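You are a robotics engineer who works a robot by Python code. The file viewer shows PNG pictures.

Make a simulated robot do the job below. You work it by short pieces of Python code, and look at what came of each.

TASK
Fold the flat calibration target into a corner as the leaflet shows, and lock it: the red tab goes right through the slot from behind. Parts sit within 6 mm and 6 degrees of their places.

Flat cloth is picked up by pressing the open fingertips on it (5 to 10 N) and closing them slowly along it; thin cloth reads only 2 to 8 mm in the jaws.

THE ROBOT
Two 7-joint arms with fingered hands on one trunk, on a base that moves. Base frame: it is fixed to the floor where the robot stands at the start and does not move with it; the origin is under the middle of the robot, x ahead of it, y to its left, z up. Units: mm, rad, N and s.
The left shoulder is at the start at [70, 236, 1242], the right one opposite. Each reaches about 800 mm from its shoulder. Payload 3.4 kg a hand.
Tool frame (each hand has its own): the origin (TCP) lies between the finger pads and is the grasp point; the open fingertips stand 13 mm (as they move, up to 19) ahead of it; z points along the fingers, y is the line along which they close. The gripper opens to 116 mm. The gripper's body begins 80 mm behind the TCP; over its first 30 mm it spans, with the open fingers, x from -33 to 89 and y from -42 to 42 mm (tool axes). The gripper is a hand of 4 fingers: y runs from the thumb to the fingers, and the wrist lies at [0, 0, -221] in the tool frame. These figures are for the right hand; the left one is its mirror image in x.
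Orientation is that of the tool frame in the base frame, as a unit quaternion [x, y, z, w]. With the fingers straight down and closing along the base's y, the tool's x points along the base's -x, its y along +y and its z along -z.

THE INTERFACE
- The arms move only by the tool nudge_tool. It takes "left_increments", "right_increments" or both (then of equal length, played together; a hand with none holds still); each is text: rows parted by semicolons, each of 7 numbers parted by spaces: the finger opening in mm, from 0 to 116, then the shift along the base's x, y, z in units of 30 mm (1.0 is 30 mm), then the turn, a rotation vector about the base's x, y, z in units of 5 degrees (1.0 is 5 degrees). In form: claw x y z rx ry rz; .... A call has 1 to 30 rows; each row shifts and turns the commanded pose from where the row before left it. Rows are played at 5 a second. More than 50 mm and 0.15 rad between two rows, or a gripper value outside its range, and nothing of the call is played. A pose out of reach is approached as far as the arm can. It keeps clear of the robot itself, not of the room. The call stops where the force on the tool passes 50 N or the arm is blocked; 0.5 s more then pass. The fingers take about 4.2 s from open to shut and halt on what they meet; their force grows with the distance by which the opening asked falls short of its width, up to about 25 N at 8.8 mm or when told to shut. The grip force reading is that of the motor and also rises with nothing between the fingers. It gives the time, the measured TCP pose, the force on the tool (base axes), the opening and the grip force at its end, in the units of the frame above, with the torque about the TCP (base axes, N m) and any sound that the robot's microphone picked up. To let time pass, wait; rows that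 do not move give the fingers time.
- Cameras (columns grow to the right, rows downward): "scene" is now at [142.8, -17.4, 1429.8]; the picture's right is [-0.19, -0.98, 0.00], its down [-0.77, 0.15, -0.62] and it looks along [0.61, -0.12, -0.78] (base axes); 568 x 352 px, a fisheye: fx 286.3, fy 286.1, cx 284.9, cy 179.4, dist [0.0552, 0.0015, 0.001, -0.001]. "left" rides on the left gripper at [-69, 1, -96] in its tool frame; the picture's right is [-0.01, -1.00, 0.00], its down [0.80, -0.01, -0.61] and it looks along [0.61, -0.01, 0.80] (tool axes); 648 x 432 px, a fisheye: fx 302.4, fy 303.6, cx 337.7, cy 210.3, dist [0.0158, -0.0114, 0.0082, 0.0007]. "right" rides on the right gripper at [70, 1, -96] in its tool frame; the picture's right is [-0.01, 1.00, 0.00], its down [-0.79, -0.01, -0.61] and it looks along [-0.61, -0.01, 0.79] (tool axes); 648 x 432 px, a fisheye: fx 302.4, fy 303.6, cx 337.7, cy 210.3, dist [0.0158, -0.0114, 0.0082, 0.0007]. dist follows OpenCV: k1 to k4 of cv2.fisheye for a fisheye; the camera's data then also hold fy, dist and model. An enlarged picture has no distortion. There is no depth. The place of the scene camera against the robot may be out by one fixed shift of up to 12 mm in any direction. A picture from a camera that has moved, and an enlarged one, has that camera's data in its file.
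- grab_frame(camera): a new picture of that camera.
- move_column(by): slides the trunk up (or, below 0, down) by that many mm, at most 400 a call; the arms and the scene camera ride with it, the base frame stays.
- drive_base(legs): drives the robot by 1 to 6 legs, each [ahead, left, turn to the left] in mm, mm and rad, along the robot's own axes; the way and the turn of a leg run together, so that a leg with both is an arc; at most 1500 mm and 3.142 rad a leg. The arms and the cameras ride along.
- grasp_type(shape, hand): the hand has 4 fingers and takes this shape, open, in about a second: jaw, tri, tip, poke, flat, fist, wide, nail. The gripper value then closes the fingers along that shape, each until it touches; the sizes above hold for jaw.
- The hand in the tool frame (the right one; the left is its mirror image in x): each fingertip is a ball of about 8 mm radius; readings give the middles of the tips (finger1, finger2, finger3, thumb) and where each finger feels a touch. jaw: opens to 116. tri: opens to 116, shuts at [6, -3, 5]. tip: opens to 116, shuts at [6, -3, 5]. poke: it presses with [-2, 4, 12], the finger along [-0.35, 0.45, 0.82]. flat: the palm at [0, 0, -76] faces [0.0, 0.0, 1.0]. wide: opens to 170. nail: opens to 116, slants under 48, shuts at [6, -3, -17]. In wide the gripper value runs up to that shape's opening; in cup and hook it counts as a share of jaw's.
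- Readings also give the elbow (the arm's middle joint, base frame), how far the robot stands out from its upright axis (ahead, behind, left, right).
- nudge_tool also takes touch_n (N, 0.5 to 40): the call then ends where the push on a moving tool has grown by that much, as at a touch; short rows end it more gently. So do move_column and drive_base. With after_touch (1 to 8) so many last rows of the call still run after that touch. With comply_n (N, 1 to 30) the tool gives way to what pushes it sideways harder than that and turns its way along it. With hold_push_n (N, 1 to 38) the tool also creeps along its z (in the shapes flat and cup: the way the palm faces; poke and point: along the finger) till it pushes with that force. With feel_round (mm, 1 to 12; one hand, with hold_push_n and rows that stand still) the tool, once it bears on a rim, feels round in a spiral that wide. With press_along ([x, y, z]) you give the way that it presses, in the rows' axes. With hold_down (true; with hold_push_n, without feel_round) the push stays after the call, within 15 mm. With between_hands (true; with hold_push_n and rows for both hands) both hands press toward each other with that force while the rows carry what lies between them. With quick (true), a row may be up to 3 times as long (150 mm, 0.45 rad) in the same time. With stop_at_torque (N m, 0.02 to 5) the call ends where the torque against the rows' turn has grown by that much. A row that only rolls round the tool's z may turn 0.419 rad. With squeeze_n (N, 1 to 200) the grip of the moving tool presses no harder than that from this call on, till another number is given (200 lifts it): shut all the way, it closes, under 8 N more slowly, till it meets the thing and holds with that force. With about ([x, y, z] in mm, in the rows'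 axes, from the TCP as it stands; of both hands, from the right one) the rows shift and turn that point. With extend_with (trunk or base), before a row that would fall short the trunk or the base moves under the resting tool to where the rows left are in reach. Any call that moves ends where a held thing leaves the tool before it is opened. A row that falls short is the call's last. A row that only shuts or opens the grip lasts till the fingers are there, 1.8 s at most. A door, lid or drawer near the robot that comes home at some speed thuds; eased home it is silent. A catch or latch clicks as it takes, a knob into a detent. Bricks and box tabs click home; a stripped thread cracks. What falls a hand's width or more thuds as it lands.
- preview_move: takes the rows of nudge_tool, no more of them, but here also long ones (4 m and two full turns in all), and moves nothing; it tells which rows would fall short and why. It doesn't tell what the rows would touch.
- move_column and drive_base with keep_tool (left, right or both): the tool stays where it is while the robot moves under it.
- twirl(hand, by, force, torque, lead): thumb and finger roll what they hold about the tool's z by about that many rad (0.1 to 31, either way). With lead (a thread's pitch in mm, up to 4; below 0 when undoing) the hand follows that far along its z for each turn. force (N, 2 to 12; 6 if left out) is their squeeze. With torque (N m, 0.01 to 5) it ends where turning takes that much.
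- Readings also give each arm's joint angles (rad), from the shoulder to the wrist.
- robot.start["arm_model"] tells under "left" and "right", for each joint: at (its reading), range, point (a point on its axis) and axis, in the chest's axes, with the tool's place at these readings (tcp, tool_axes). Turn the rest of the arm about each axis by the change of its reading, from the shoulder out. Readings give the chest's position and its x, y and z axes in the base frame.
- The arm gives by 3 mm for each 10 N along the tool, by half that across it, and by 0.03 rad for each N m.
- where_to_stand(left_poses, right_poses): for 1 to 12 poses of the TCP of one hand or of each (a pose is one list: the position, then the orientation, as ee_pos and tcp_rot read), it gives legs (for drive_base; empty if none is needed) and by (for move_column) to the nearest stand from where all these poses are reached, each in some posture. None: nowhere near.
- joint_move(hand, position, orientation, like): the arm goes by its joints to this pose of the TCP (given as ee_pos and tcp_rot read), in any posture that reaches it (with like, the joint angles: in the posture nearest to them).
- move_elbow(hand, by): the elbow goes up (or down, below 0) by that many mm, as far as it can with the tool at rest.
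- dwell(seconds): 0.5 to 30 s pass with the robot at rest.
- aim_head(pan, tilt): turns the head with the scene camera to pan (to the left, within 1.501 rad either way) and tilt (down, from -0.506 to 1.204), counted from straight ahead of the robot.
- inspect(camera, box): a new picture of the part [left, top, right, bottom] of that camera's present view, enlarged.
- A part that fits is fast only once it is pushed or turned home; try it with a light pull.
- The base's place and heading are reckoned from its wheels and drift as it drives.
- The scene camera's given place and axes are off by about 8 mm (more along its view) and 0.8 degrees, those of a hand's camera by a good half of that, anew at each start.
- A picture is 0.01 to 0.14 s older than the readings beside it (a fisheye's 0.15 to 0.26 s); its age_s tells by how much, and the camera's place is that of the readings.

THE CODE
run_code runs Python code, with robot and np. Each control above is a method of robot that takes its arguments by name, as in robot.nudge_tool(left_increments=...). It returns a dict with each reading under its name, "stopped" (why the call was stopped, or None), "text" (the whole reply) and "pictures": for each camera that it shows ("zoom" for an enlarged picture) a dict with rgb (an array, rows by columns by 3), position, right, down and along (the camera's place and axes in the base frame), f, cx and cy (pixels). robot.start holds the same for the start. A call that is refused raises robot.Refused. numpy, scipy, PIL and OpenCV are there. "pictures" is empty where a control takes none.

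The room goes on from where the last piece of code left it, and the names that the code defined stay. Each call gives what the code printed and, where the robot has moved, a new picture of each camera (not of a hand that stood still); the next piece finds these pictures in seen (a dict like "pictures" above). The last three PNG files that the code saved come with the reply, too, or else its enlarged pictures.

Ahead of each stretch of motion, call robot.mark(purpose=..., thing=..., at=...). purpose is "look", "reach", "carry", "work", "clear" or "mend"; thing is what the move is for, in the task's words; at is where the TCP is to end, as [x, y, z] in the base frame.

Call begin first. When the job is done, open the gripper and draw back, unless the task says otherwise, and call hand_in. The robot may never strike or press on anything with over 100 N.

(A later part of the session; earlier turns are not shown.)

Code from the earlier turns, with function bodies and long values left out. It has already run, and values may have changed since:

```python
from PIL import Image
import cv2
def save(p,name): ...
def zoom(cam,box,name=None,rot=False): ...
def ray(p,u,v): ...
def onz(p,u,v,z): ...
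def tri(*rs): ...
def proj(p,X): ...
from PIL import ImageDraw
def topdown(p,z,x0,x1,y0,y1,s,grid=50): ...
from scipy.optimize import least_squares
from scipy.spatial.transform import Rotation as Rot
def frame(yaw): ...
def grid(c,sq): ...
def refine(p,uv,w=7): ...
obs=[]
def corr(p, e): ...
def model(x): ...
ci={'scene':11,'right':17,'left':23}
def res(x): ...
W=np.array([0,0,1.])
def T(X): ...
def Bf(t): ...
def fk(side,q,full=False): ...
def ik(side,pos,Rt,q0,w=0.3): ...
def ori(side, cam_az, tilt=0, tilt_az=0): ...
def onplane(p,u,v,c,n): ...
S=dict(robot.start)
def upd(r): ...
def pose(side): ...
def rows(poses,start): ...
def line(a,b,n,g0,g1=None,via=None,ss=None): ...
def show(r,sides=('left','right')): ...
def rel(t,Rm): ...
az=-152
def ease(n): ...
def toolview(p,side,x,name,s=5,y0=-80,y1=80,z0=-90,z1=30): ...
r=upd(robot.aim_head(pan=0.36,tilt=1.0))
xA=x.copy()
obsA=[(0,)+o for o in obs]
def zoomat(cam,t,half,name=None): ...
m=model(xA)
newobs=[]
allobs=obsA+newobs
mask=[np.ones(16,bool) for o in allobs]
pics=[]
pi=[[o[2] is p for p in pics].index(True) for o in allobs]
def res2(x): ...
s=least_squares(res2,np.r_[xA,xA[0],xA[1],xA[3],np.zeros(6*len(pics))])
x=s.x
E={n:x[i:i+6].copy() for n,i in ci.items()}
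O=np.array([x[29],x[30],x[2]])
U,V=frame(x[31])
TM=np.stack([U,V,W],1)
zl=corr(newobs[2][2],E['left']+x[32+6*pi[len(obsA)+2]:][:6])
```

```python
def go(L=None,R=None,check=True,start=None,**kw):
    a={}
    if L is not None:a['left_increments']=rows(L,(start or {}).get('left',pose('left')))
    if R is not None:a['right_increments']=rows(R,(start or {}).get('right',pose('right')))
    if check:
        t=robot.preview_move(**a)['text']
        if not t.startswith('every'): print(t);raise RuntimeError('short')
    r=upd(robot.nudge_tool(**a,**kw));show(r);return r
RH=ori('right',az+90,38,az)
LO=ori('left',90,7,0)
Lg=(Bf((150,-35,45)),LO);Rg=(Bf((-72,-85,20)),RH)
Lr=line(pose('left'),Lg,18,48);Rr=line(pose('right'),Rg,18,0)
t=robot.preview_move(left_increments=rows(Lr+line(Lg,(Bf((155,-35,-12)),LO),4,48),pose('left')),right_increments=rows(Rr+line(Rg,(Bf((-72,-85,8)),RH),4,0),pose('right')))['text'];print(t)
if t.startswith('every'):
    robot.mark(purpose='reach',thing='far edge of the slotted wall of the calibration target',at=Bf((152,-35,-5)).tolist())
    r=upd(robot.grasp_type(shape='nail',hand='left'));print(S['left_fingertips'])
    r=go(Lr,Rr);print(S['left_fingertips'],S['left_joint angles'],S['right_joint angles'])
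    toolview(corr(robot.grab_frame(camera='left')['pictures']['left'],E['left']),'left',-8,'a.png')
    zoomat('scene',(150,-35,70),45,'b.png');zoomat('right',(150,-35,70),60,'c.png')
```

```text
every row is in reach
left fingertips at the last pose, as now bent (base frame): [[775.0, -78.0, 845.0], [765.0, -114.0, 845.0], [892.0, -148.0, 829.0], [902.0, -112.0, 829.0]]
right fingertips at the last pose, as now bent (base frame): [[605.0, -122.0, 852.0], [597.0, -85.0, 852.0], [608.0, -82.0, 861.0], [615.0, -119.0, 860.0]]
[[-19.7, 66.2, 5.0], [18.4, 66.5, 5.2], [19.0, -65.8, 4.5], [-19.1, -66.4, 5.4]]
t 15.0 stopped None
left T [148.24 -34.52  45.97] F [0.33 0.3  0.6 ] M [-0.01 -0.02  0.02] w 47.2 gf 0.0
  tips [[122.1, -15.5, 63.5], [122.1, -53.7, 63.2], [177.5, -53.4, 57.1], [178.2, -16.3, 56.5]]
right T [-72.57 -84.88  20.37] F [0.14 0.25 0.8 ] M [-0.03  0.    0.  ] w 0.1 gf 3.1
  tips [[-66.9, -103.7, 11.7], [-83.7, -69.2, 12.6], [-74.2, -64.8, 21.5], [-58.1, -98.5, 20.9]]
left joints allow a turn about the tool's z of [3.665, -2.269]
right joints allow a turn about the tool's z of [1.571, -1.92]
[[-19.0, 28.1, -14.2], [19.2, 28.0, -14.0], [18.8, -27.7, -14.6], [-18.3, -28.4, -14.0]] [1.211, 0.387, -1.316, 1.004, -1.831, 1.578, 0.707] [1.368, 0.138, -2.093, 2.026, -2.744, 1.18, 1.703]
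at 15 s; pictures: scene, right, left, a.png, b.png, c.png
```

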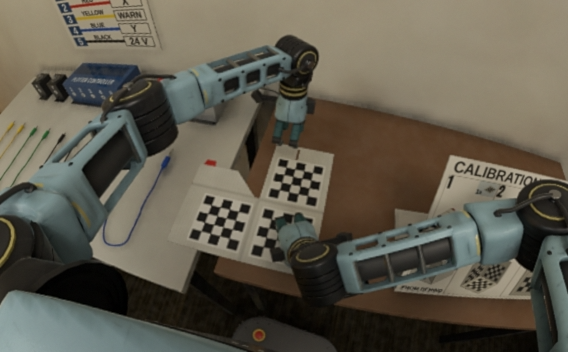

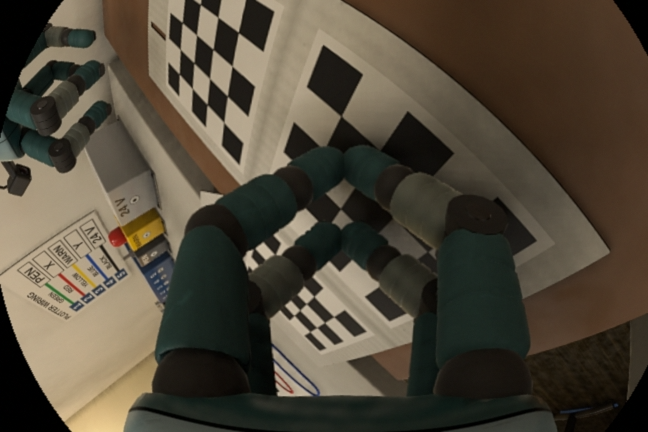

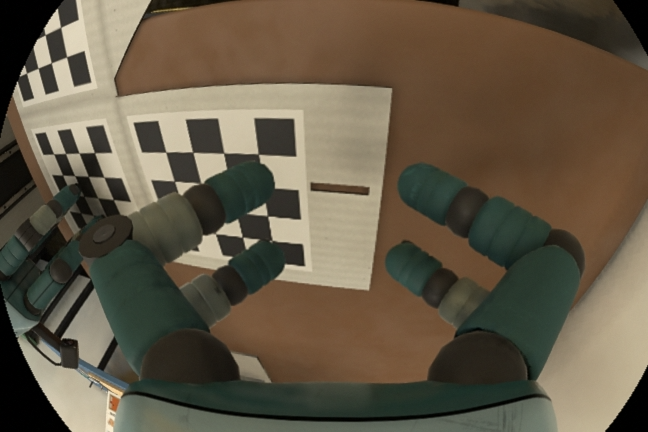

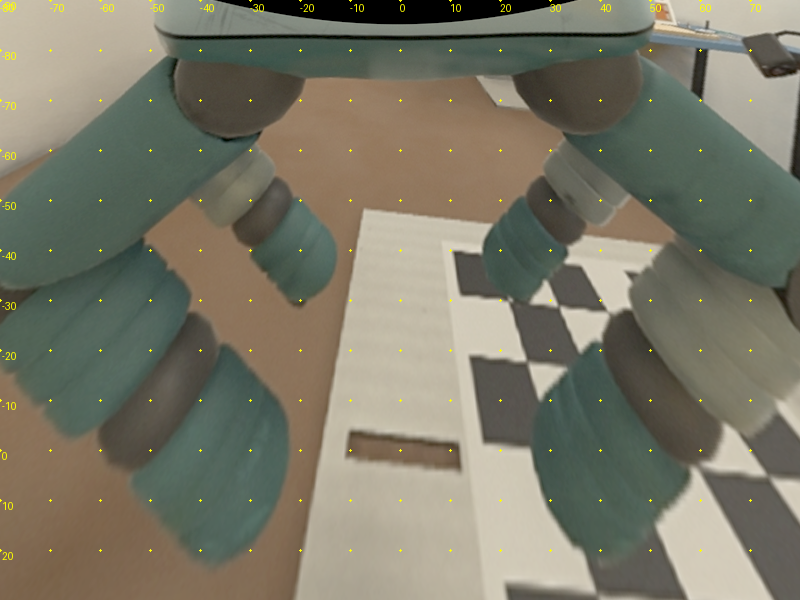

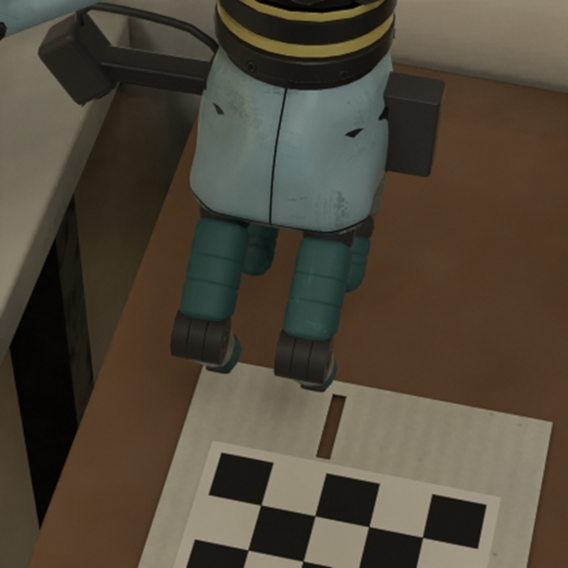

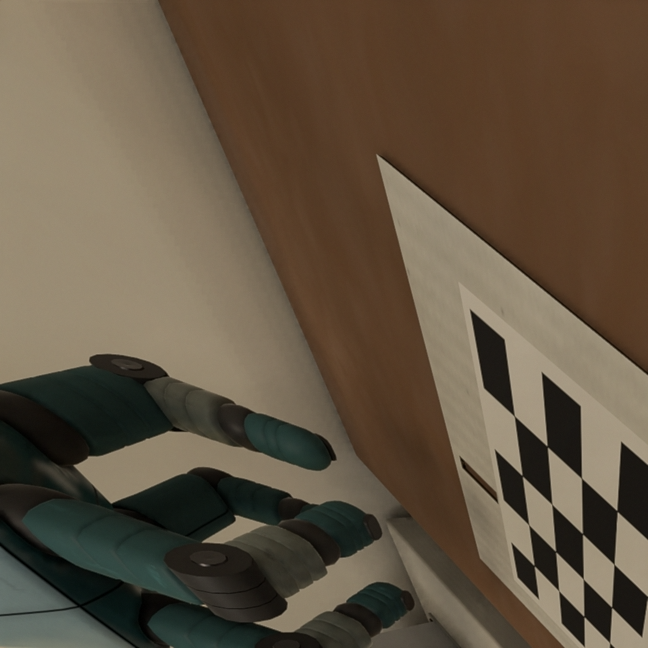

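```python
def bright(p,name,rot=0,g=0.6):
    im=Image.fromarray((255*(p['rgb']/255.)**g).astype(np.uint8));im.rotate(rot).save(name)
def mark_tips(p,cam,side,name,g=0.6):
    pc=corr(p,E[cam]);pp,Rm=pose(side)
    im=Image.fromarray((255*(p['rgb']/255.)**g).astype(np.uint8));d=ImageDraw.Draw(im)
    for f in S[side+'_fingertips']:
        X=pp+Rm@np.array(f);uv=proj(pc,X)[0];u2=proj(pc,X-8*W)[0];d.line([tuple(uv),tuple(u2)],fill='red');d.ellipse([uv[0]-2,uv[1]-2,uv[0]+2,uv[1]+2],fill='red')
    im.save(name)
p=zoom('right',[65,45,125,125]);mark_tips(p,'right','left','a.png')
p=zoom('left',[375,225,445,295]);mark_tips(p,'left','left','b.png')
toolview(corr(robot.grab_frame(camera='left')['pictures']['left'],E['left']),'left',-19,'c.png')
```

```text
at 15 s; pictures: a.png, b.png, c.png
```

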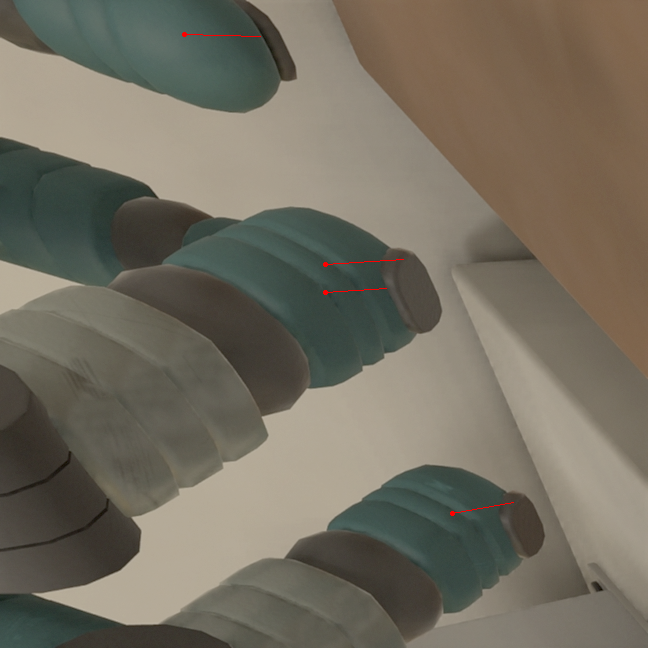

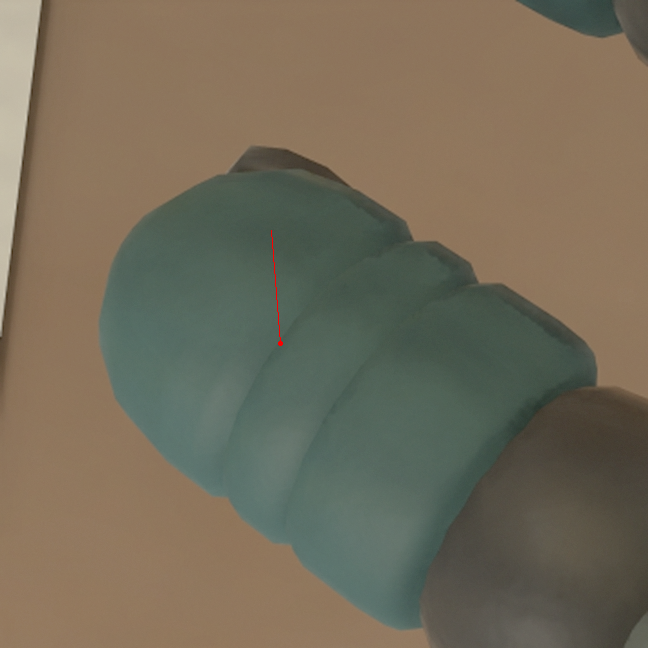

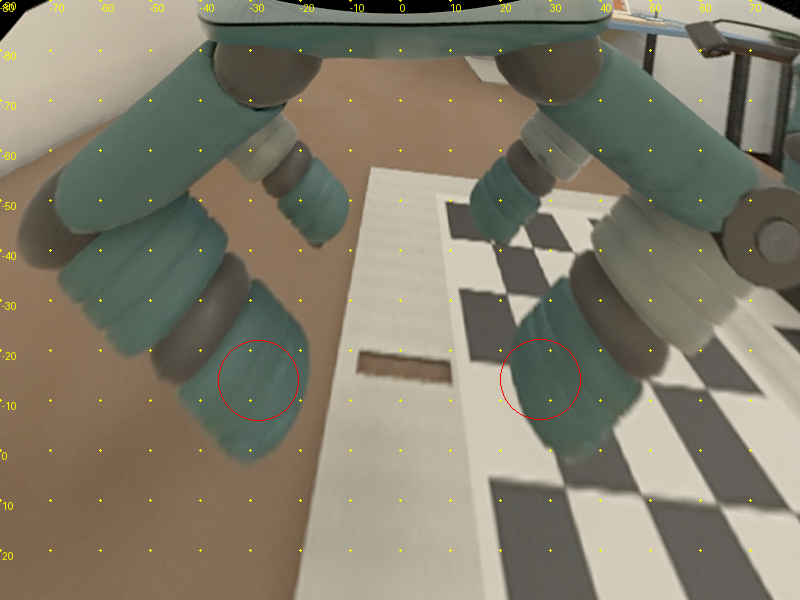

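```python
pl=corr(robot.grab_frame(camera='left')['pictures']['left'],E['left'])
for uv in [(391.5,88),(371,290),(369,187),(369,195)]: print(T(onz(pl,*uv,O[2])))
robot.mark(purpose='work',thing='hold down the floor panel of the calibration target',at=Bf((-72,-85,16)).tolist())
r=upd(robot.nudge_tool(right_increments='; '.join(['0 0 0 0 0 0 0']*7),hold_push_n=11,press_along=[0,0,-1],hold_down=True));show(r);print(r['text'])
```

```text
[166.3    2.35   0.  ]
[ 168.05 -145.9     0.  ]
[159.14 -54.45   0.  ]
[159.53 -59.85   0.  ]
t 16.6 stopped None
left T [147.53 -35.34  46.87] F [ 0.7   0.09 -0.3 ] M [ 0.   -0.01  0.01] w 47.2 gf 0.0
  tips [[121.4, -16.3, 64.4], [121.4, -54.5, 64.1], [176.8, -54.2, 58.0], [177.5, -17.1, 57.4]]
right T [-71.49 -83.14  11.97] F [-0.82 -1.57  8.1 ] M [-0.05  0.05  0.06] w 2.0 gf 3.2
  tips [[-64.9, -101.0, 7.6], [-83.0, -67.7, 6.7], [-73.0, -62.4, 13.9], [-54.8, -96.1, 13.3]]
left_mean force [-0.05, 0.32, 0.06]
right_mean force [-0.45, -0.63, 5.28]
right_still pressing with 11
right_touch [[19.2, 5.7, 6.3], [-18.8, 5.1, 8.0], None, None]
right joints allow a turn about the tool's z of [1.571, -1.92]
t: 16.6
left_ee_pos: [828.6, -112.6, 899.8]
left_tcp_rot: [-0.606, 0.793, 0.049, -0.036]
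left_force: [0.7, -0.1, -0.3]
left_mean force: [-0.05, 0.32, 0.06]
left_torque: [0.0, -0.01, 0.01]
left_grip_width: 47.2
left_grip_force: 0.0
left_shape: nail
left_fingertips: [[-19.0, 28.1, -14.2], [19.2, 28.0, -14.0], [18.8, -27.7, -14.6], [-18.3, -28.4, -14.0]]
left_joint angles: [1.211, 0.386, -1.318, 0.998, -1.831, 1.578, 0.705]
left_elbow: [656.9, 116.1, 1156.3]
right_ee_pos: [604.7, -101.6, 864.9]
right_tcp_rot: [0.739, -0.589, 0.203, -0.256]
right_force: [-1.2, -1.3, 8.1]
right_mean force: [-0.45, -0.63, 5.28]
right_still pressing with: 11
right_torque: [-0.04, 0.06, 0.06]
right_grip_width: 2.0
right_grip_force: 3.2
right_shape: jaw
right_fingertips: [[18.9, 4.7, 1.8], [-19.0, 5.6, 2.4], [-19.0, -7.8, 3.7], [19.3, -7.6, 4.3]]
right_touch: [[19.2, 5.7, 6.3], [-18.8, 5.1, 8.0], -, -]
right_joint angles: [1.349, 0.133, -2.103, 2.004, -2.765, 1.171, 1.705]
right_elbow: [461.6, -407.7, 1165.2]
right joints allow a turn about the tool's z of: [1.571, -1.92]
trunk travel left (down, up): [-749.0, 191.0]
robot x, y, heading: [246.0, -51.0, -0.39]
stands out: [645.0, 263.0, 385.0, 319.0]
chest position: [248.6, -54.6, 1240.9]
chest axes: [[0.9258, -0.378, -0.0021], [0.378, 0.9258, -0.0001], [0.002, -0.0007, 1.0]]
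head pan, tilt: [0.358, 0.998]
at 17 s; pictures: scene, right
```

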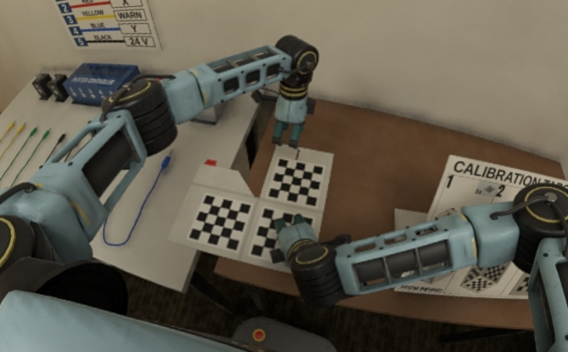

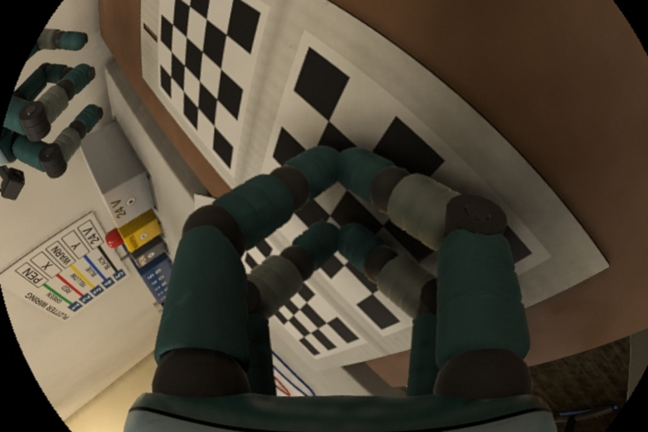

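```python
def show(r,sides=('left','right')):
    print('t',S['t'],'stopped',r['stopped'])
    for s in sides:
        p,Rm=pose(s);print(s,'T',T(p),'F',np.array(S[s+'_force'])@TM,'Fm',np.array(r[s+'_mean force'])@TM if s+'_mean force' in r else None,'M',np.array(S[s+'_torque'])@TM,'w',S[s+'_grip_width'],'gf',S[s+'_grip_force'])
        print('  tips',[T(p+Rm@np.array(f)).round(1).tolist() for f in S[s+'_fingertips']],'q',S[s+'_joint angles'])
    for k in r:
        if k not in robot.start and 'joints allow' not in k and 'mean force' not in k: print(k,r[k])
LO=ori('left',90,5.5,0)
a=(Bf((147.5,-35,3)),LO);b=(Bf((147.5,-35,-9)),LO)
Lr=line(pose('left'),a,8,47.5)+line(a,b,10,47.5,ss=np.arange(1,11)/10)
robot.mark(purpose='reach',thing='far edge of the slotted wall of the calibration target',at=Bf((147.5,-35,-5)).tolist())
r=go(Lr,touch_n=2.0)
p=zoom('left',[300,110,500,310]);bright(p,'a.png')
p=zoomat('right',(165,-35,10),40);bright(p,'b.png',-90)
```

```text
t 20.8 stopped stopped in row 17 (left hand): the force on the tool changed by as much as was asked; the commanded pose now lies on the row's line, as far along as the tool got
left T [148.32 -34.81  -4.73] F [ 0.44 -0.09  1.3 ] Fm None M [ 0.01 -0.03  0.03] w 46.7 gf 0.1
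  tips [[121.7, -16.0, 12.2], [122.0, -54.2, 12.0], [177.5, -53.4, 7.0], [177.0, -15.4, 6.6]] q [1.143, 0.344, -1.347, 0.906, -1.869, 1.457, 0.674]
right T [-72.81 -84.01  10.47] F [-0.69 -2.05 10.1 ] Fm None M [-0.01 -0.    0.04] w 5.5 gf 2.7
  tips [[-66.2, -101.5, 6.5], [-84.2, -67.9, 7.0], [-73.8, -62.8, 13.0], [-55.6, -95.8, 13.1]] q [1.342, 0.134, -2.105, 1.998, -2.77, 1.168, 1.703]
left_touch [None, None, None, [-18.8, -27.9, -5.1]]
right_still pressing with 11
right_touch [[18.9, 5.8, 4.3], [-18.3, 5.0, 5.8], None, None]
stopped in row 17 (left hand) the force on the tool changed by as much as was asked; the commanded pose now lies on the row's line, as far along as the tool got
at 21 s; pictures: scene, right, left, a.png, b.png
```

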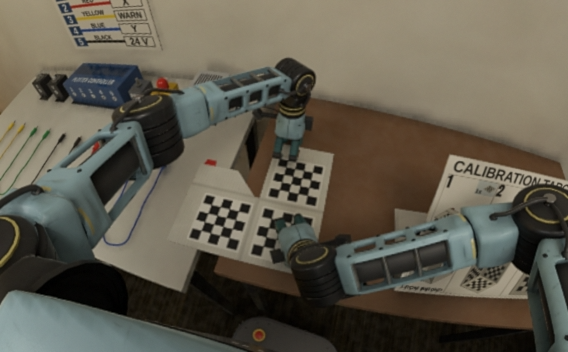

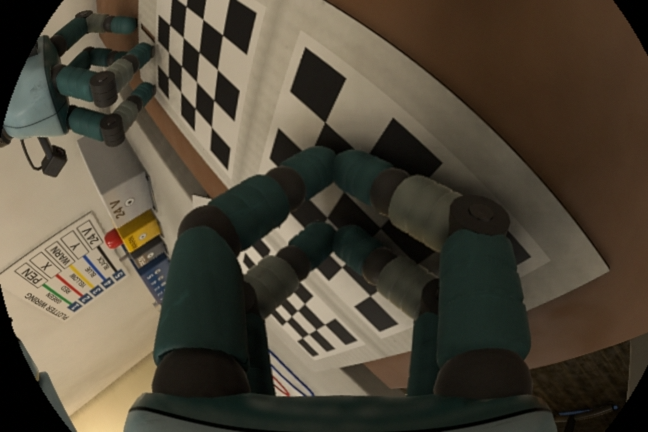

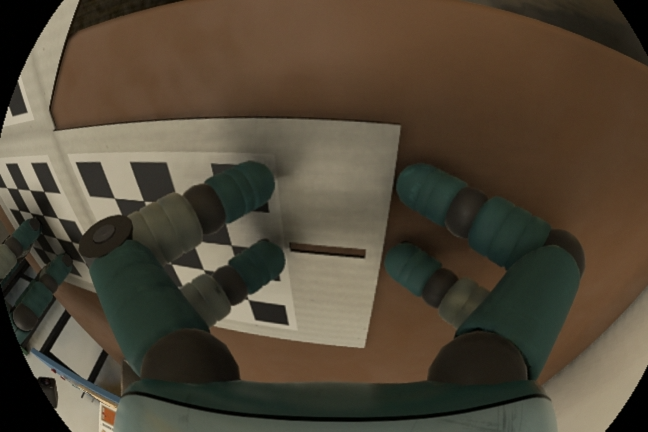

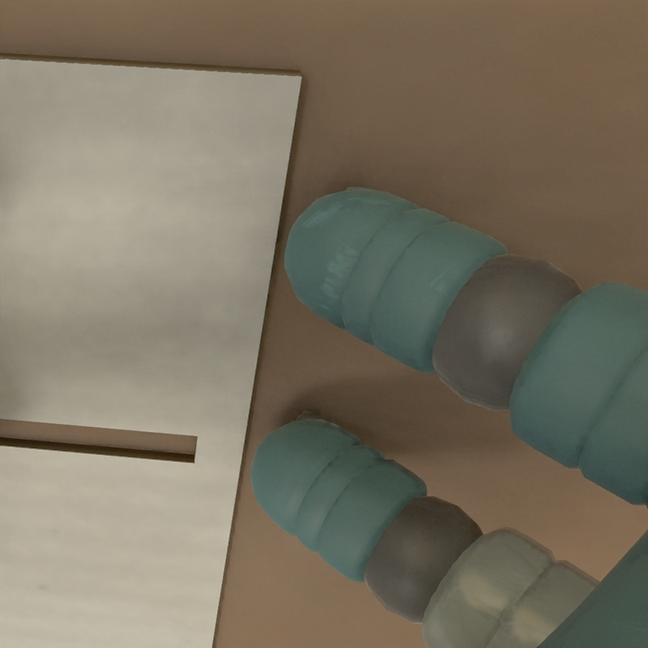

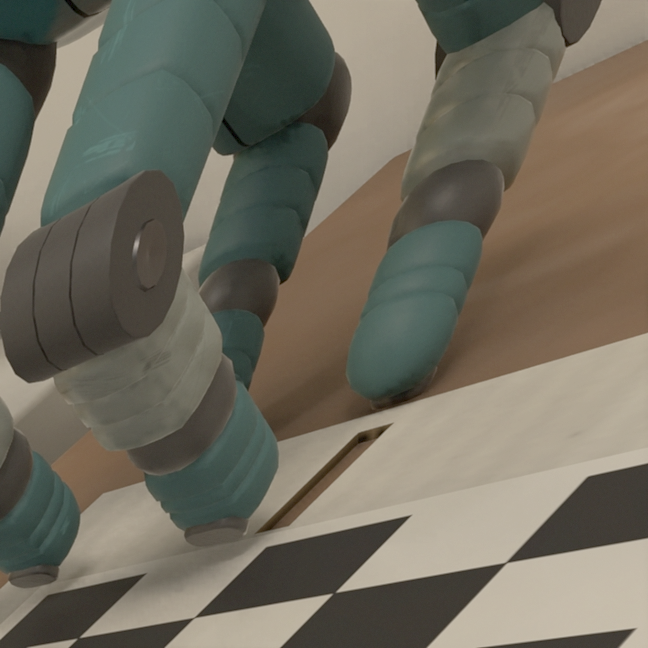

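```python
robot.mark(purpose='work',thing='get the nails under the slotted wall',at=Bf((136,-35,-5)).tolist())
p0=pose('left');b=(p0[0]-12*U,p0[1])
Lr=line(p0,p0,1,47.5)+line(p0,b,9,47.5,ss=np.arange(1,10)/9)
r=go(Lr,hold_push_n=3,press_along=[0,0,-1])
p=zoom('left',[300,110,500,310]);bright(p,'a.png')
p=zoomat('right',(165,-35,10),40);bright(p,'b.png',-90)
```

```text
t 23.3 stopped None
left T [138.32 -33.47  -2.13] F [8.62 0.67 3.3 ] Fm None M [ 0.01 -0.1  -0.03] w 47.9 gf 0.0
  tips [[111.5, -14.6, 14.5], [111.8, -52.8, 14.4], [168.8, -52.2, 8.2], [168.1, -14.2, 8.5]] q [1.129, 0.394, -1.351, 1.016, -1.878, 1.461, 0.73]
right T [-71.98 -83.99   9.37] F [-4.2  -1.34 11.6 ] Fm None M [-0.05  0.05 -0.04] w 5.9 gf 3.1
  tips [[-66.2, -102.3, 6.5], [-83.4, -67.8, 5.9], [-72.9, -62.8, 11.9], [-54.7, -97.1, 11.2]] q [1.34, 0.133, -2.105, 2.002, -2.77, 1.173, 1.705]
left_touch [None, None, [18.0, -29.9, -5.1], [-19.4, -29.8, -4.8]]
right_still pressing with 11
right_touch [[18.7, 6.6, 6.0], [-18.1, 4.8, 5.4], None, None]
at 23 s; pictures: scene, left, a.png, b.png
```

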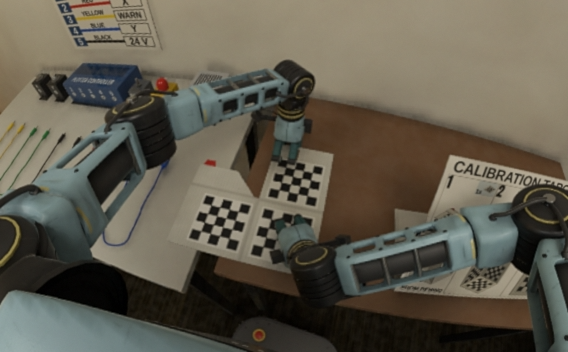

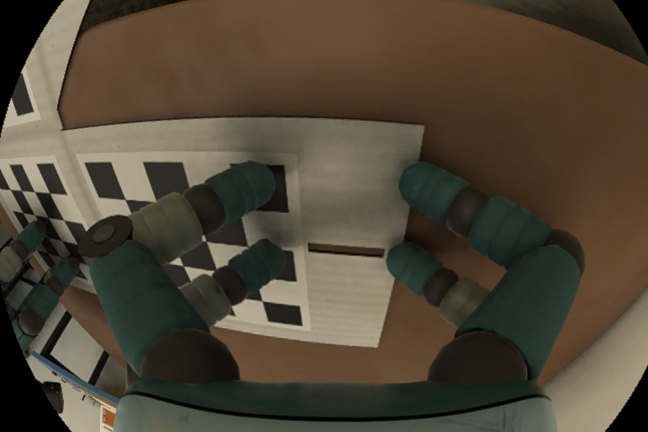

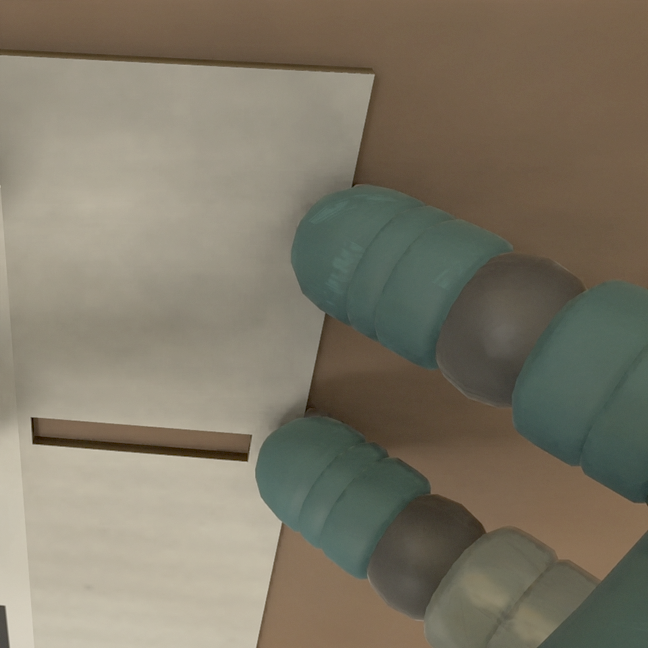

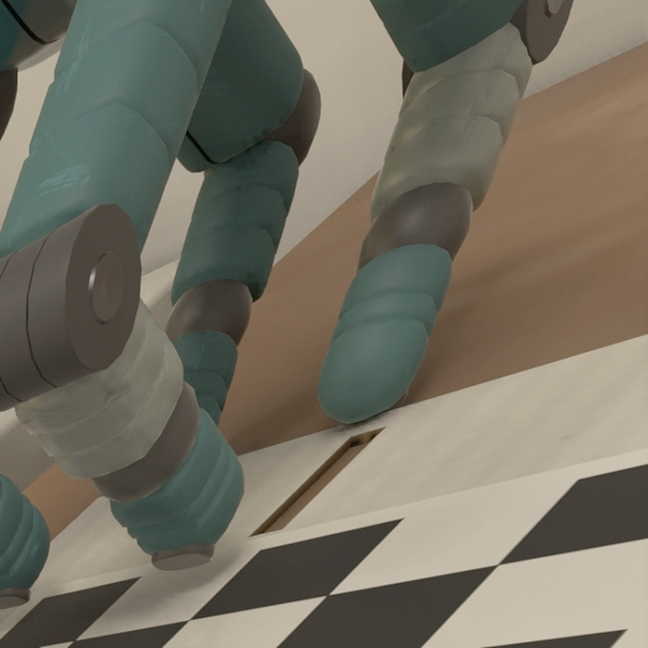

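```python
def arc(p0,hinge,axis,deg,n,g0,g1=None,follow=1.0,pt=None,ss=None,dr=0):
    # the point pt (base) rides round the hinge, the hand turns by follow*deg
    if g1 is None:g1=g0
    if pt is None:pt=p0[0]
    out=[];rad=pt-hinge;rad=rad-axis*(rad@axis);rad/=np.linalg.norm(rad)
    for s in (ease(n) if ss is None else ss):
        A=Rot.from_rotvec(axis*np.radians(deg*s)).as_matrix();Bm=Rot.from_rotvec(axis*np.radians(deg*s*follow)).as_matrix()
        out.append((hinge+A@(pt-hinge+rad*dr*s)+Bm@(p0[0]-pt),Bm@p0[1],g0+(g1-g0)*s))
    return out
robot.mark(purpose='work',thing='fold up the slotted wall of the calibration target',at=Bf((0,-35,160)).tolist())
p0=pose('left');HB=Bf((-1.5,-35,-1))
Lr=arc(p0,HB,-V,14,9,47.5)
r=go(Lr,hold_push_n=6,press_along=(-(U*np.cos(.12)+W*np.sin(.12))).tolist())
p=zoom('left',[300,110,500,310]);bright(p,'a.png')
p=zoomat('right',(160,-35,40),60);bright(p,'b.png',-90)
```

```text
t 25.7 stopped None
left T [135.21 -34.63  28.47] F [4.64 0.84 0.2 ] Fm None M [ 0.01  0.04 -0.04] w 46.0 gf 0.1
  tips [[105.3, -15.7, 38.3], [105.6, -53.9, 38.4], [160.7, -53.8, 45.7], [160.7, -15.8, 46.4]] q [1.127, 0.592, -1.37, 1.438, -2.046, 1.381, 0.974]
right T [-72.57 -83.74   9.57] F [-4.26 -1.88 11.5 ] Fm None M [-0.07  0.03  0.01] w 5.8 gf 3.3
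  tips [[-66.8, -102.1, 6.7], [-84.0, -67.6, 6.2], [-73.5, -62.5, 12.1], [-56.4, -96.4, 12.0]] q [1.34, 0.133, -2.105, 2.002, -2.77, 1.169, 1.705]
left_touch [None, None, [18.7, -27.0, -5.1], [-20.1, -27.3, -4.3]]
right_still pressing with 11
right_touch [[19.5, 6.3, 5.0], [-19.7, 4.3, 6.2], None, None]
at 26 s; pictures: scene, left, a.png, b.png
```

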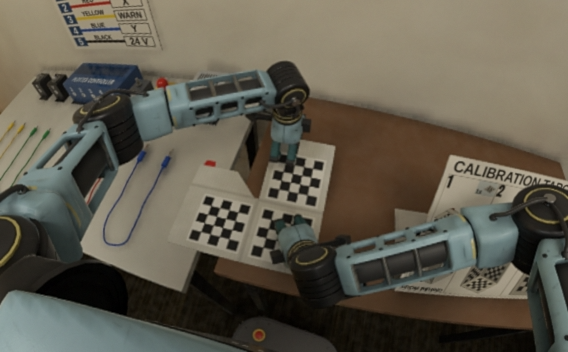

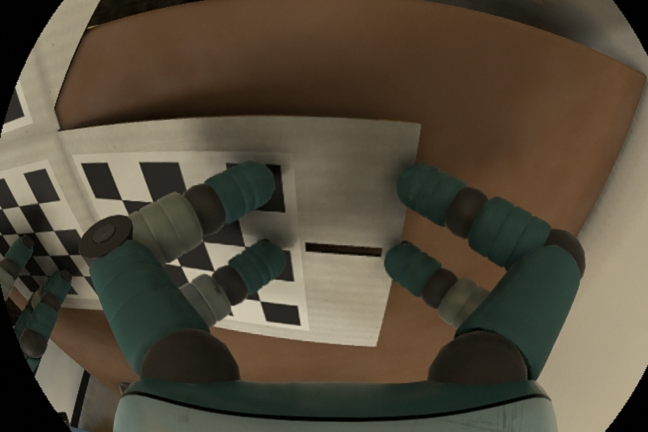

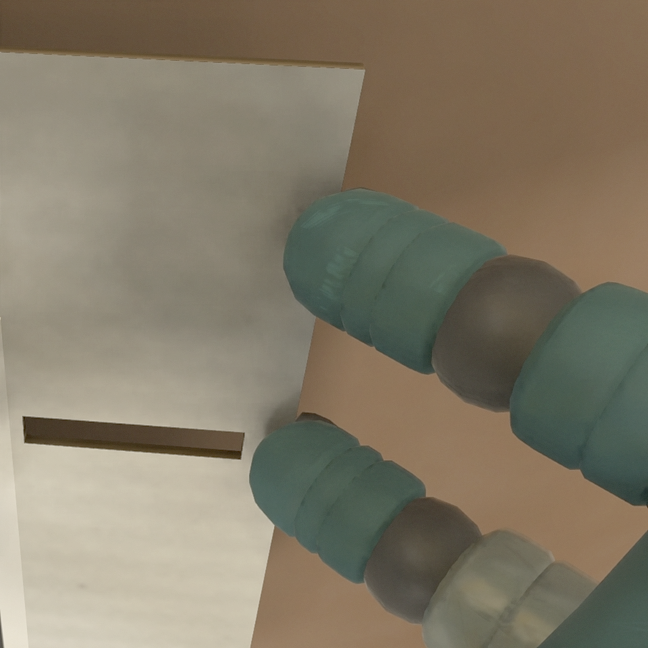

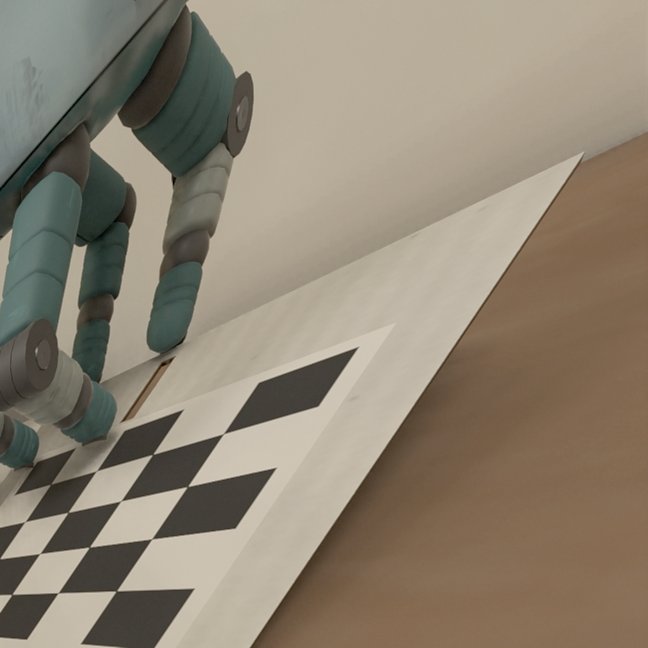

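```python
def contact_pt(side,y,z): p,Rm=pose(side);return p+Rm@np.array([0,y,z])
def wallF(r):
    c_=T(contact_pt('left',-27,-5))-T(HB);a=np.arctan2(c_[2],c_[0]);F=np.array(r.get('left_mean force',r['left_force']))@TM
    print('angle',np.degrees(a),'radius',np.hypot(c_[0],c_[2]),'radial',F[0]*np.cos(a)+F[2]*np.sin(a),'tang',-F[0]*np.sin(a)+F[2]*np.cos(a))
r=upd(robot.dwell(seconds=0.8));wallF(r)
p0=pose('left')
Lr=arc(p0,HB,-V,45,16,47.5,follow=0.4,pt=contact_pt('left',-27,-5));Lr+=[Lr[-1]]*3
a=np.radians(36)
r=go(Lr,hold_push_n=5,press_along=(-(U*np.cos(a)+W*np.sin(a))).tolist());wallF(r)
p=zoom('left',[300,110,500,310]);bright(p,'a.png')
```

```text
angle 13.210704853491135 radius 166.54299815043709 radial 3.238806255080989 tang -0.6781189367615768
t 30.9 stopped None
left T [ 49.27 -34.75 114.87] F [ 0.1  -0.39 -0.5 ] Fm [0.1  0.1  0.06] M [ 0.01 -0.01 -0.02] w 46.9 gf 0.1
  tips [[17.7, -16.0, 115.1], [18.1, -54.2, 115.1], [68.3, -53.5, 139.9], [68.4, -15.3, 139.7]] q [1.133, 0.86, -1.375, 2.182, -2.337, 1.539, 1.414]
right T [-72.26 -83.34   9.57] F [-0.99 -0.16 10.2 ] Fm [-0.97  0.11 10.36] M [-0.03  0.01 -0.03] w 5.1 gf 2.8
  tips [[-66.5, -101.7, 6.6], [-83.1, -67.9, 7.2], [-72.1, -61.8, 12.5], [-54.6, -95.7, 11.7]] q [1.339, 0.134, -2.105, 1.997, -2.772, 1.166, 1.703]
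right_still pressing with 11
right_touch [[19.0, 7.8, 4.7], [-19.8, 3.5, 5.4], None, None]
angle 61.18443186019141 radius 150.9908796559509 radial 0.09960343506621486 tang -0.05657796739281512
at 31 s; pictures: scene, left, a.png
```

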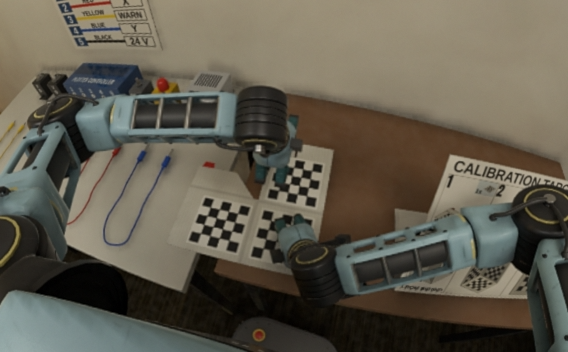

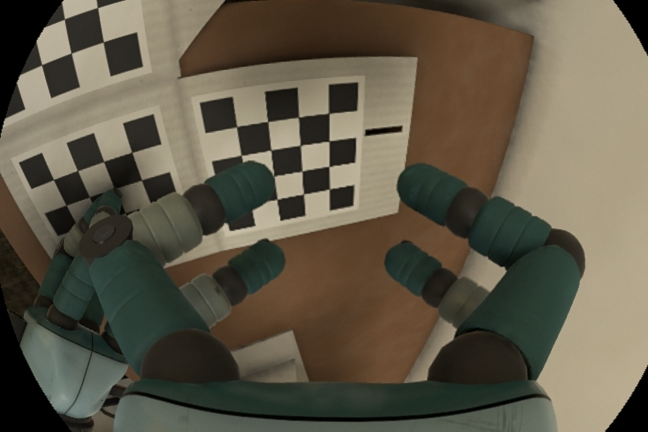

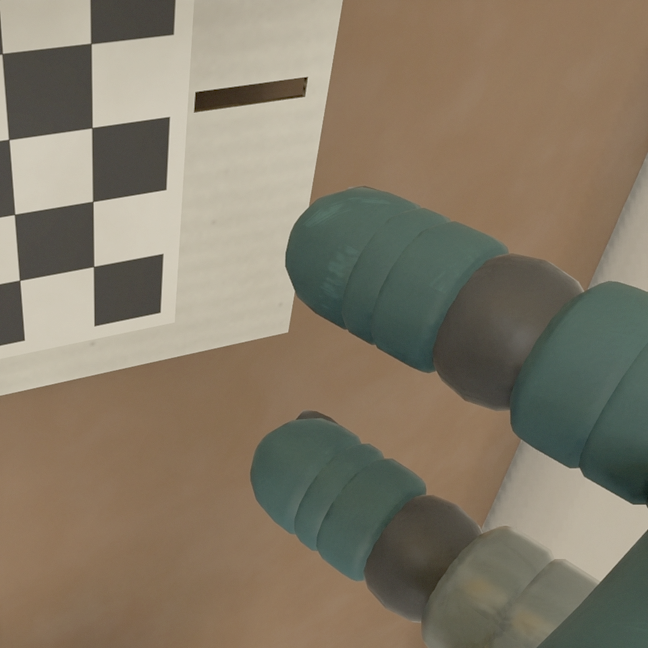

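```python
hb,hs,hf,ht,hw=-0.7,3.8,2.0,62.0,-1.0
def Rv(ax,deg): return Rot.from_rotvec(np.array(ax,float)*np.radians(deg)).as_matrix()
def fold(k,uv,ang,w=0,base=(0,0,0)):
    uv=np.atleast_2d(uv);X=np.c_[uv,np.full(len(uv),w)]
    def rot(X,c,ax,d): return (X-c)@Rv(ax,d).T+c
    if k=='B': X=rot(X,np.array([hb,0,hw]),(0,-1,0),ang[0])
    if k=='T': X=rot(X,np.array([ht,0,hw]),(0,-1,0),ang[3])
    if k in 'TL': X=rot(X,np.array([hf,0,hw]),(0,-1,0),ang[2])
    if k in 'TLS': X=rot(X,np.array([0,hs,hw]),(1,0,0),ang[1])
    X=X@Rv((0,0,1),base[2]).T+np.array([base[0],base[1],0])
    return O+X@TM.T
OUT=[('F',[(-151.5,-146.8),(hb,-146.8),(hb,hs),(-151.5,hs)]),('B',[(hb,-146.9),(169.2,-146.9),(169.2,1.9),(hb,1.9)]),('B',[(128,-54.7),(162.1,-54.7),(162.1,-60.6),(128,-60.6)]),
('S',[(-151.5,hs),(hf,hs),(hf,173.7),(-151.5,173.7)]),('L',[(hf,13.6),(ht,73.2),(ht,173.7),(hf,173.7)]),('T',[(ht,133.5),(78.2,136.5),(78.2,160.5),(ht,164)])]
CEN={'F':(-76,-71.5),'B':(66.16,-71.47),'S':(-75.94,70.64)}
def overlay(p,cam,ang,name,base=(0,0,0),g=0.7):
    pc=corr(p,E[cam]);im=Image.fromarray((255*(p['rgb']/255.)**g).astype(np.uint8));d=ImageDraw.Draw(im)
    for k,pl_ in OUT:
        pl_=np.array(pl_+[pl_[0]],float);pts_=np.concatenate([np.linspace(a,b,10) for a,b in zip(pl_[:-1],pl_[1:])])
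        X=fold(k,pts_,ang,base=base);X=X[(X-pc['position'])@pc['along']>5]
        if len(X)>1:d.line([tuple(q) for q in proj(pc,X)],fill='cyan')
    im.save(name)
def angle_of(p,cam,k,uv,px,idx,ang,base=(0,0,0)):
    pc=corr(p,E[cam])
    def f(a):
        b=list(ang);b[idx]=a[0];return (proj(pc,fold(k,uv,b,base=base))-np.array(px)).ravel()
    s=least_squares(f,[ang[idx]]);return s.x[0],s.fun
def grab(c): return robot.grab_frame(camera=c)['pictures'][c]
pl=grab('left');a,e=angle_of(pl,'left','B',[(169.2,1.9),(169.2,-146.9)],[(417,57),(397,212)],0,[20,0,0,0]);print(a,e)
overlay(pl,'left',[a,0,0,0],'a.png');overlay(grab('right'),'right',[a,0,0,0],'b.png')
p=zoom('right',[120,0,260,120]);overlay(p,'right',[a,0,0,0],'c.png');pz=p
```

```text
4.760662104942285 [ 0.45  3.02 -0.59 -1.36]
at 31 s; pictures: a.png, b.png, c.png
```

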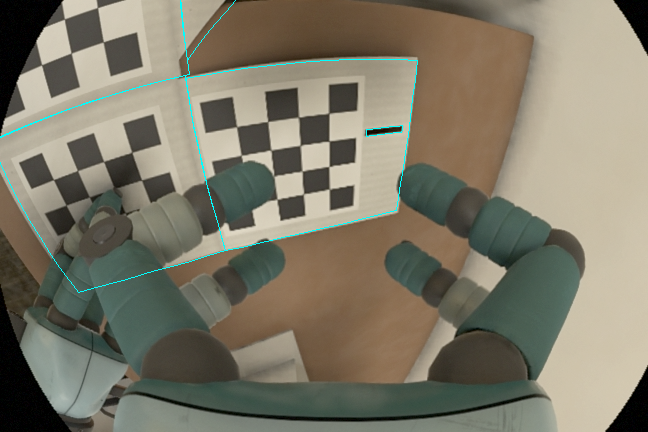

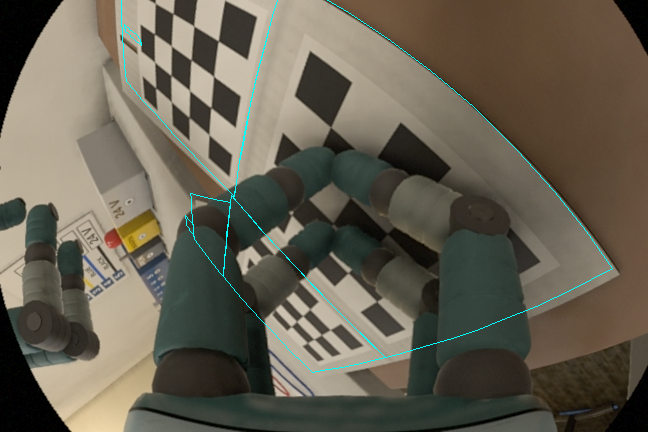

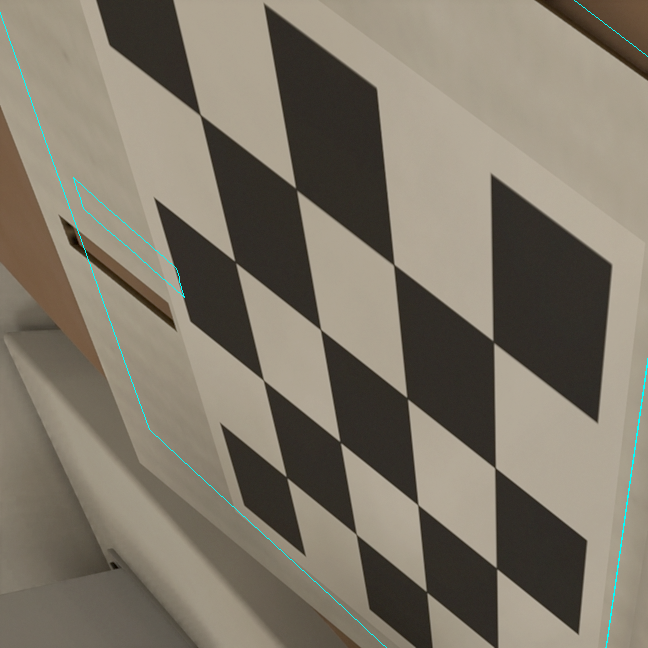

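```python
def detect(p,cam,k,ang,base,rad=8.0):
    # find the checker corners of panel k in a rectified patch
    pc=corr(p,E[cam]);s=4;c=CEN[k];a=np.arange(-55,55,1/s)
    Vv,Uu=np.meshgrid(a+c[1],a+c[0]);X=fold(k,np.c_[Uu.ravel(),Vv.ravel()],ang,base=base)
    uv=proj(pc,X).astype(np.float32)
    if p.get('model')!='fisheye': uv[(X-pc['position'])@pc['along']<5]=-10
    g=cv2.remap(cv2.cvtColor(p['rgb'],cv2.COLOR_RGB2GRAY).astype(np.float32),uv[:,0].reshape(Uu.shape),uv[:,1].reshape(Uu.shape),cv2.INTER_LINEAR)
    h=7*s;tm=np.sign(np.outer(np.arange(-h,h+1),np.arange(-h,h+1))).astype(np.float32)
    sc_=cv2.matchTemplate(g,tm,cv2.TM_CCOEFF_NORMED);out=[]
    for i in range(4):
        for j in range(4):
            ci_=int(((i-1.5)*22+55)*s)-h;cj=int(((j-1.5)*22+55)*s)-h;R_=int(rad*s)
            w_=sc_[max(0,ci_-R_):ci_+R_+1,max(0,cj-R_):cj+R_+1]*(-1 if (i+j)%2==0 else 1)
            m_=np.unravel_index(np.argmax(w_),w_.shape)
            if w_[m_]>0.85:
                q=np.array([[[m_[1]+max(0,cj-R_)+h,m_[0]+max(0,ci_-R_)+h]]],np.float32);cv2.cornerSubPix(g,q,(12,12),(-1,-1),(3,40,0.01))
                f=[q[0,0,1]/s-55+c[0],q[0,0,0]/s-55+c[1]]
                out.append(([c[0]+(i-1.5)*22,c[1]+(j-1.5)*22],proj(pc,fold(k,[f],ang,base=base))[0]))
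    return out
def fit(pics,ang,base,pans='FBS',free=(0,1),verbose=True):
    ang=list(ang);base=np.array(base,float)
    for it in range(2):
        D=[(j,k,detect(p,cam,k,ang,base)) for j,(cam,p) in enumerate(pics) for k in pans];D=[d for d in D if len(d[2])>=2]
        def f(x):
            a=list(ang)
            for n_,i in enumerate(free):a[i]=x[3+n_]
            o=3+len(free);r=[x[o:]/np.tile([1,1,1,.2,.2,.2],len(pics)),(x[:3]-base)/50,(x[3:o]-np.array([ang[i] for i in free]))/50]
            for j,k,d in D:
                cam,p=pics[j];r.append((proj(corr(p,E[cam]+x[o+6*j:o+6*j+6]),fold(k,[q[0] for q in d],a,base=x[:3]))-np.array([q[1] for q in d])).ravel()/0.4)
            return np.concatenate(r)
        s=least_squares(f,np.r_[base,[ang[i] for i in free],np.zeros(6*len(pics))],loss='soft_l1',f_scale=2)
        base=s.x[:3]
        for n_,i in enumerate(free):ang[i]=s.x[3+n_]
    ex=s.x[3+len(free):].reshape(-1,6)
    if verbose: print([(pics[j][0],k,len(d)) for j,k,d in D],'\nang',np.array(ang),'base',base,'rms',np.sqrt(np.mean(s.fun**2)).round(2),'\n',ex)
    return ang,base,ex
pics_=[('left',grab('left')),('right',grab('right')),('scene',zoom('scene',[165,125,345,280]))]
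ANG,BASE,ex=fit(pics_,[5,0,0,0],(-3,0,0))
overlay(pics_[0][1],'left',ANG,'a.png',BASE);overlay(pz,'right',ANG,'b.png',BASE)
```

```text
[('left', 'F', 7), ('left', 'B', 13), ('left', 'S', 5), ('right', 'F', 2), ('right', 'B', 15), ('right', 'S', 8), ('scene', 'F', 4), ('scene', 'B', 13), ('scene', 'S', 16)] 
ang [ 7.29 -0.16  0.    0.  ] base [-5.4   1.16  0.8 ] rms 0.43 
 [[ 0.43  0.12 -0.69 -0.03 -0.02  0.03]
 [ 0.17 -0.23 -0.23 -0.02 -0.09  0.02]
 [-0.07 -0.02 -0.23 -0.02 -0.01 -0.09]]
at 31 s; pictures: a.png, b.png
```

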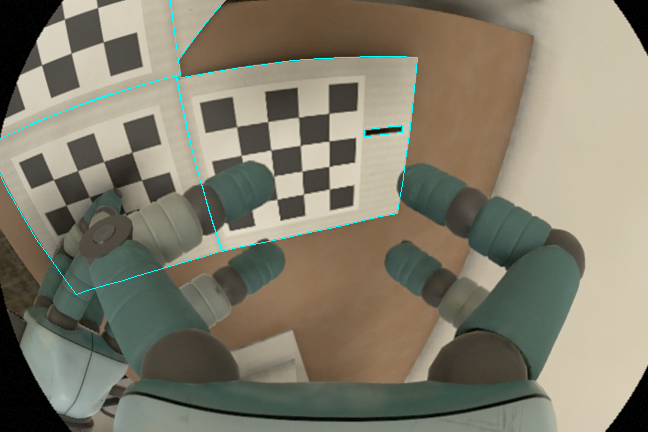

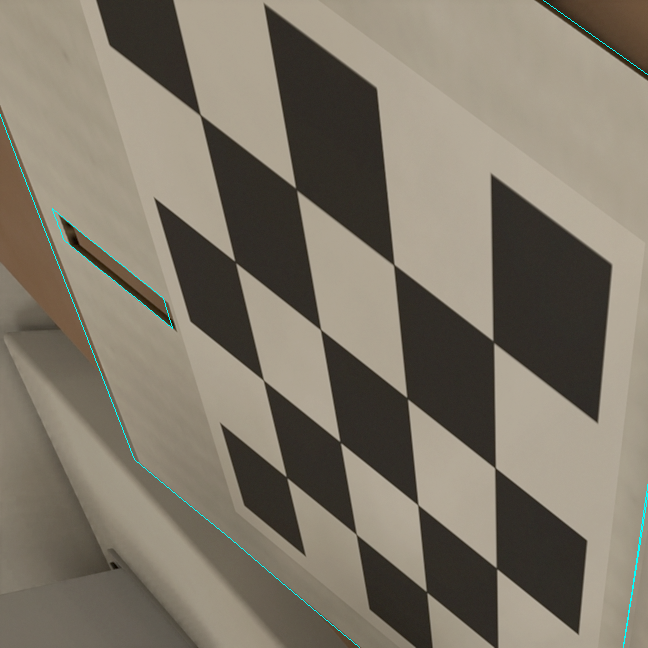

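```python
def at_tip(t,Rm,tip): return (Bf(t)-Rm@np.array(tip,float),Rm)
FAR=(0,-28,-14.3)
LO=ori('left',90.8,13,0)
a=at_tip((174,-25,12),LO,FAR);b=at_tip((161.5,-25,12),LO,FAR);via=at_tip((180,-25,120),LO,FAR)[0]
Lr=line(pose('left'),a,14,47.5,via=via)+line(a,b,4,47.5)
robot.mark(purpose='mend',thing='get the fingertips under the slotted wall',at=b[0].tolist())
r=go(Lr)
p=zoom('left',[200,80,500,330]);bright(p,'a.png')
p=zoomat('right',(160,-35,20),50);bright(p,'b.png',-90)
```

```text
t 35.1 stopped None
left T [130.47 -25.13   3.07] F [1.47 0.71 0.1 ] Fm None M [-0.04  0.09  0.  ] w 47.2 gf 0.1
  tips [[106.0, -6.3, 23.1], [106.5, -44.5, 23.0], [161.8, -43.8, 10.5], [160.9, -5.6, 10.2]] q [1.152, 0.333, -1.323, 0.852, -1.803, 1.566, 0.621]
right T [-72.24 -83.44   9.07] F [-0.71 -0.81 11.8 ] Fm None M [ 0.01  0.02 -0.03] w 6.9 gf 2.9
  tips [[-66.4, -101.7, 6.1], [-83.1, -68.0, 6.7], [-72.1, -61.9, 12.0], [-54.5, -95.8, 11.2]] q [1.335, 0.134, -2.103, 1.997, -2.775, 1.168, 1.702]
left_touch [[-20.1, 27.7, -5.3], None, [19.2, -27.2, -22.8], [-19.7, -28.3, -22.9]]
right_still pressing with 11
right_touch [[18.9, 6.1, 5.0], [-18.2, 4.9, 6.4], None, None]
at 36 s; pictures: scene, left, a.png, b.png
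```

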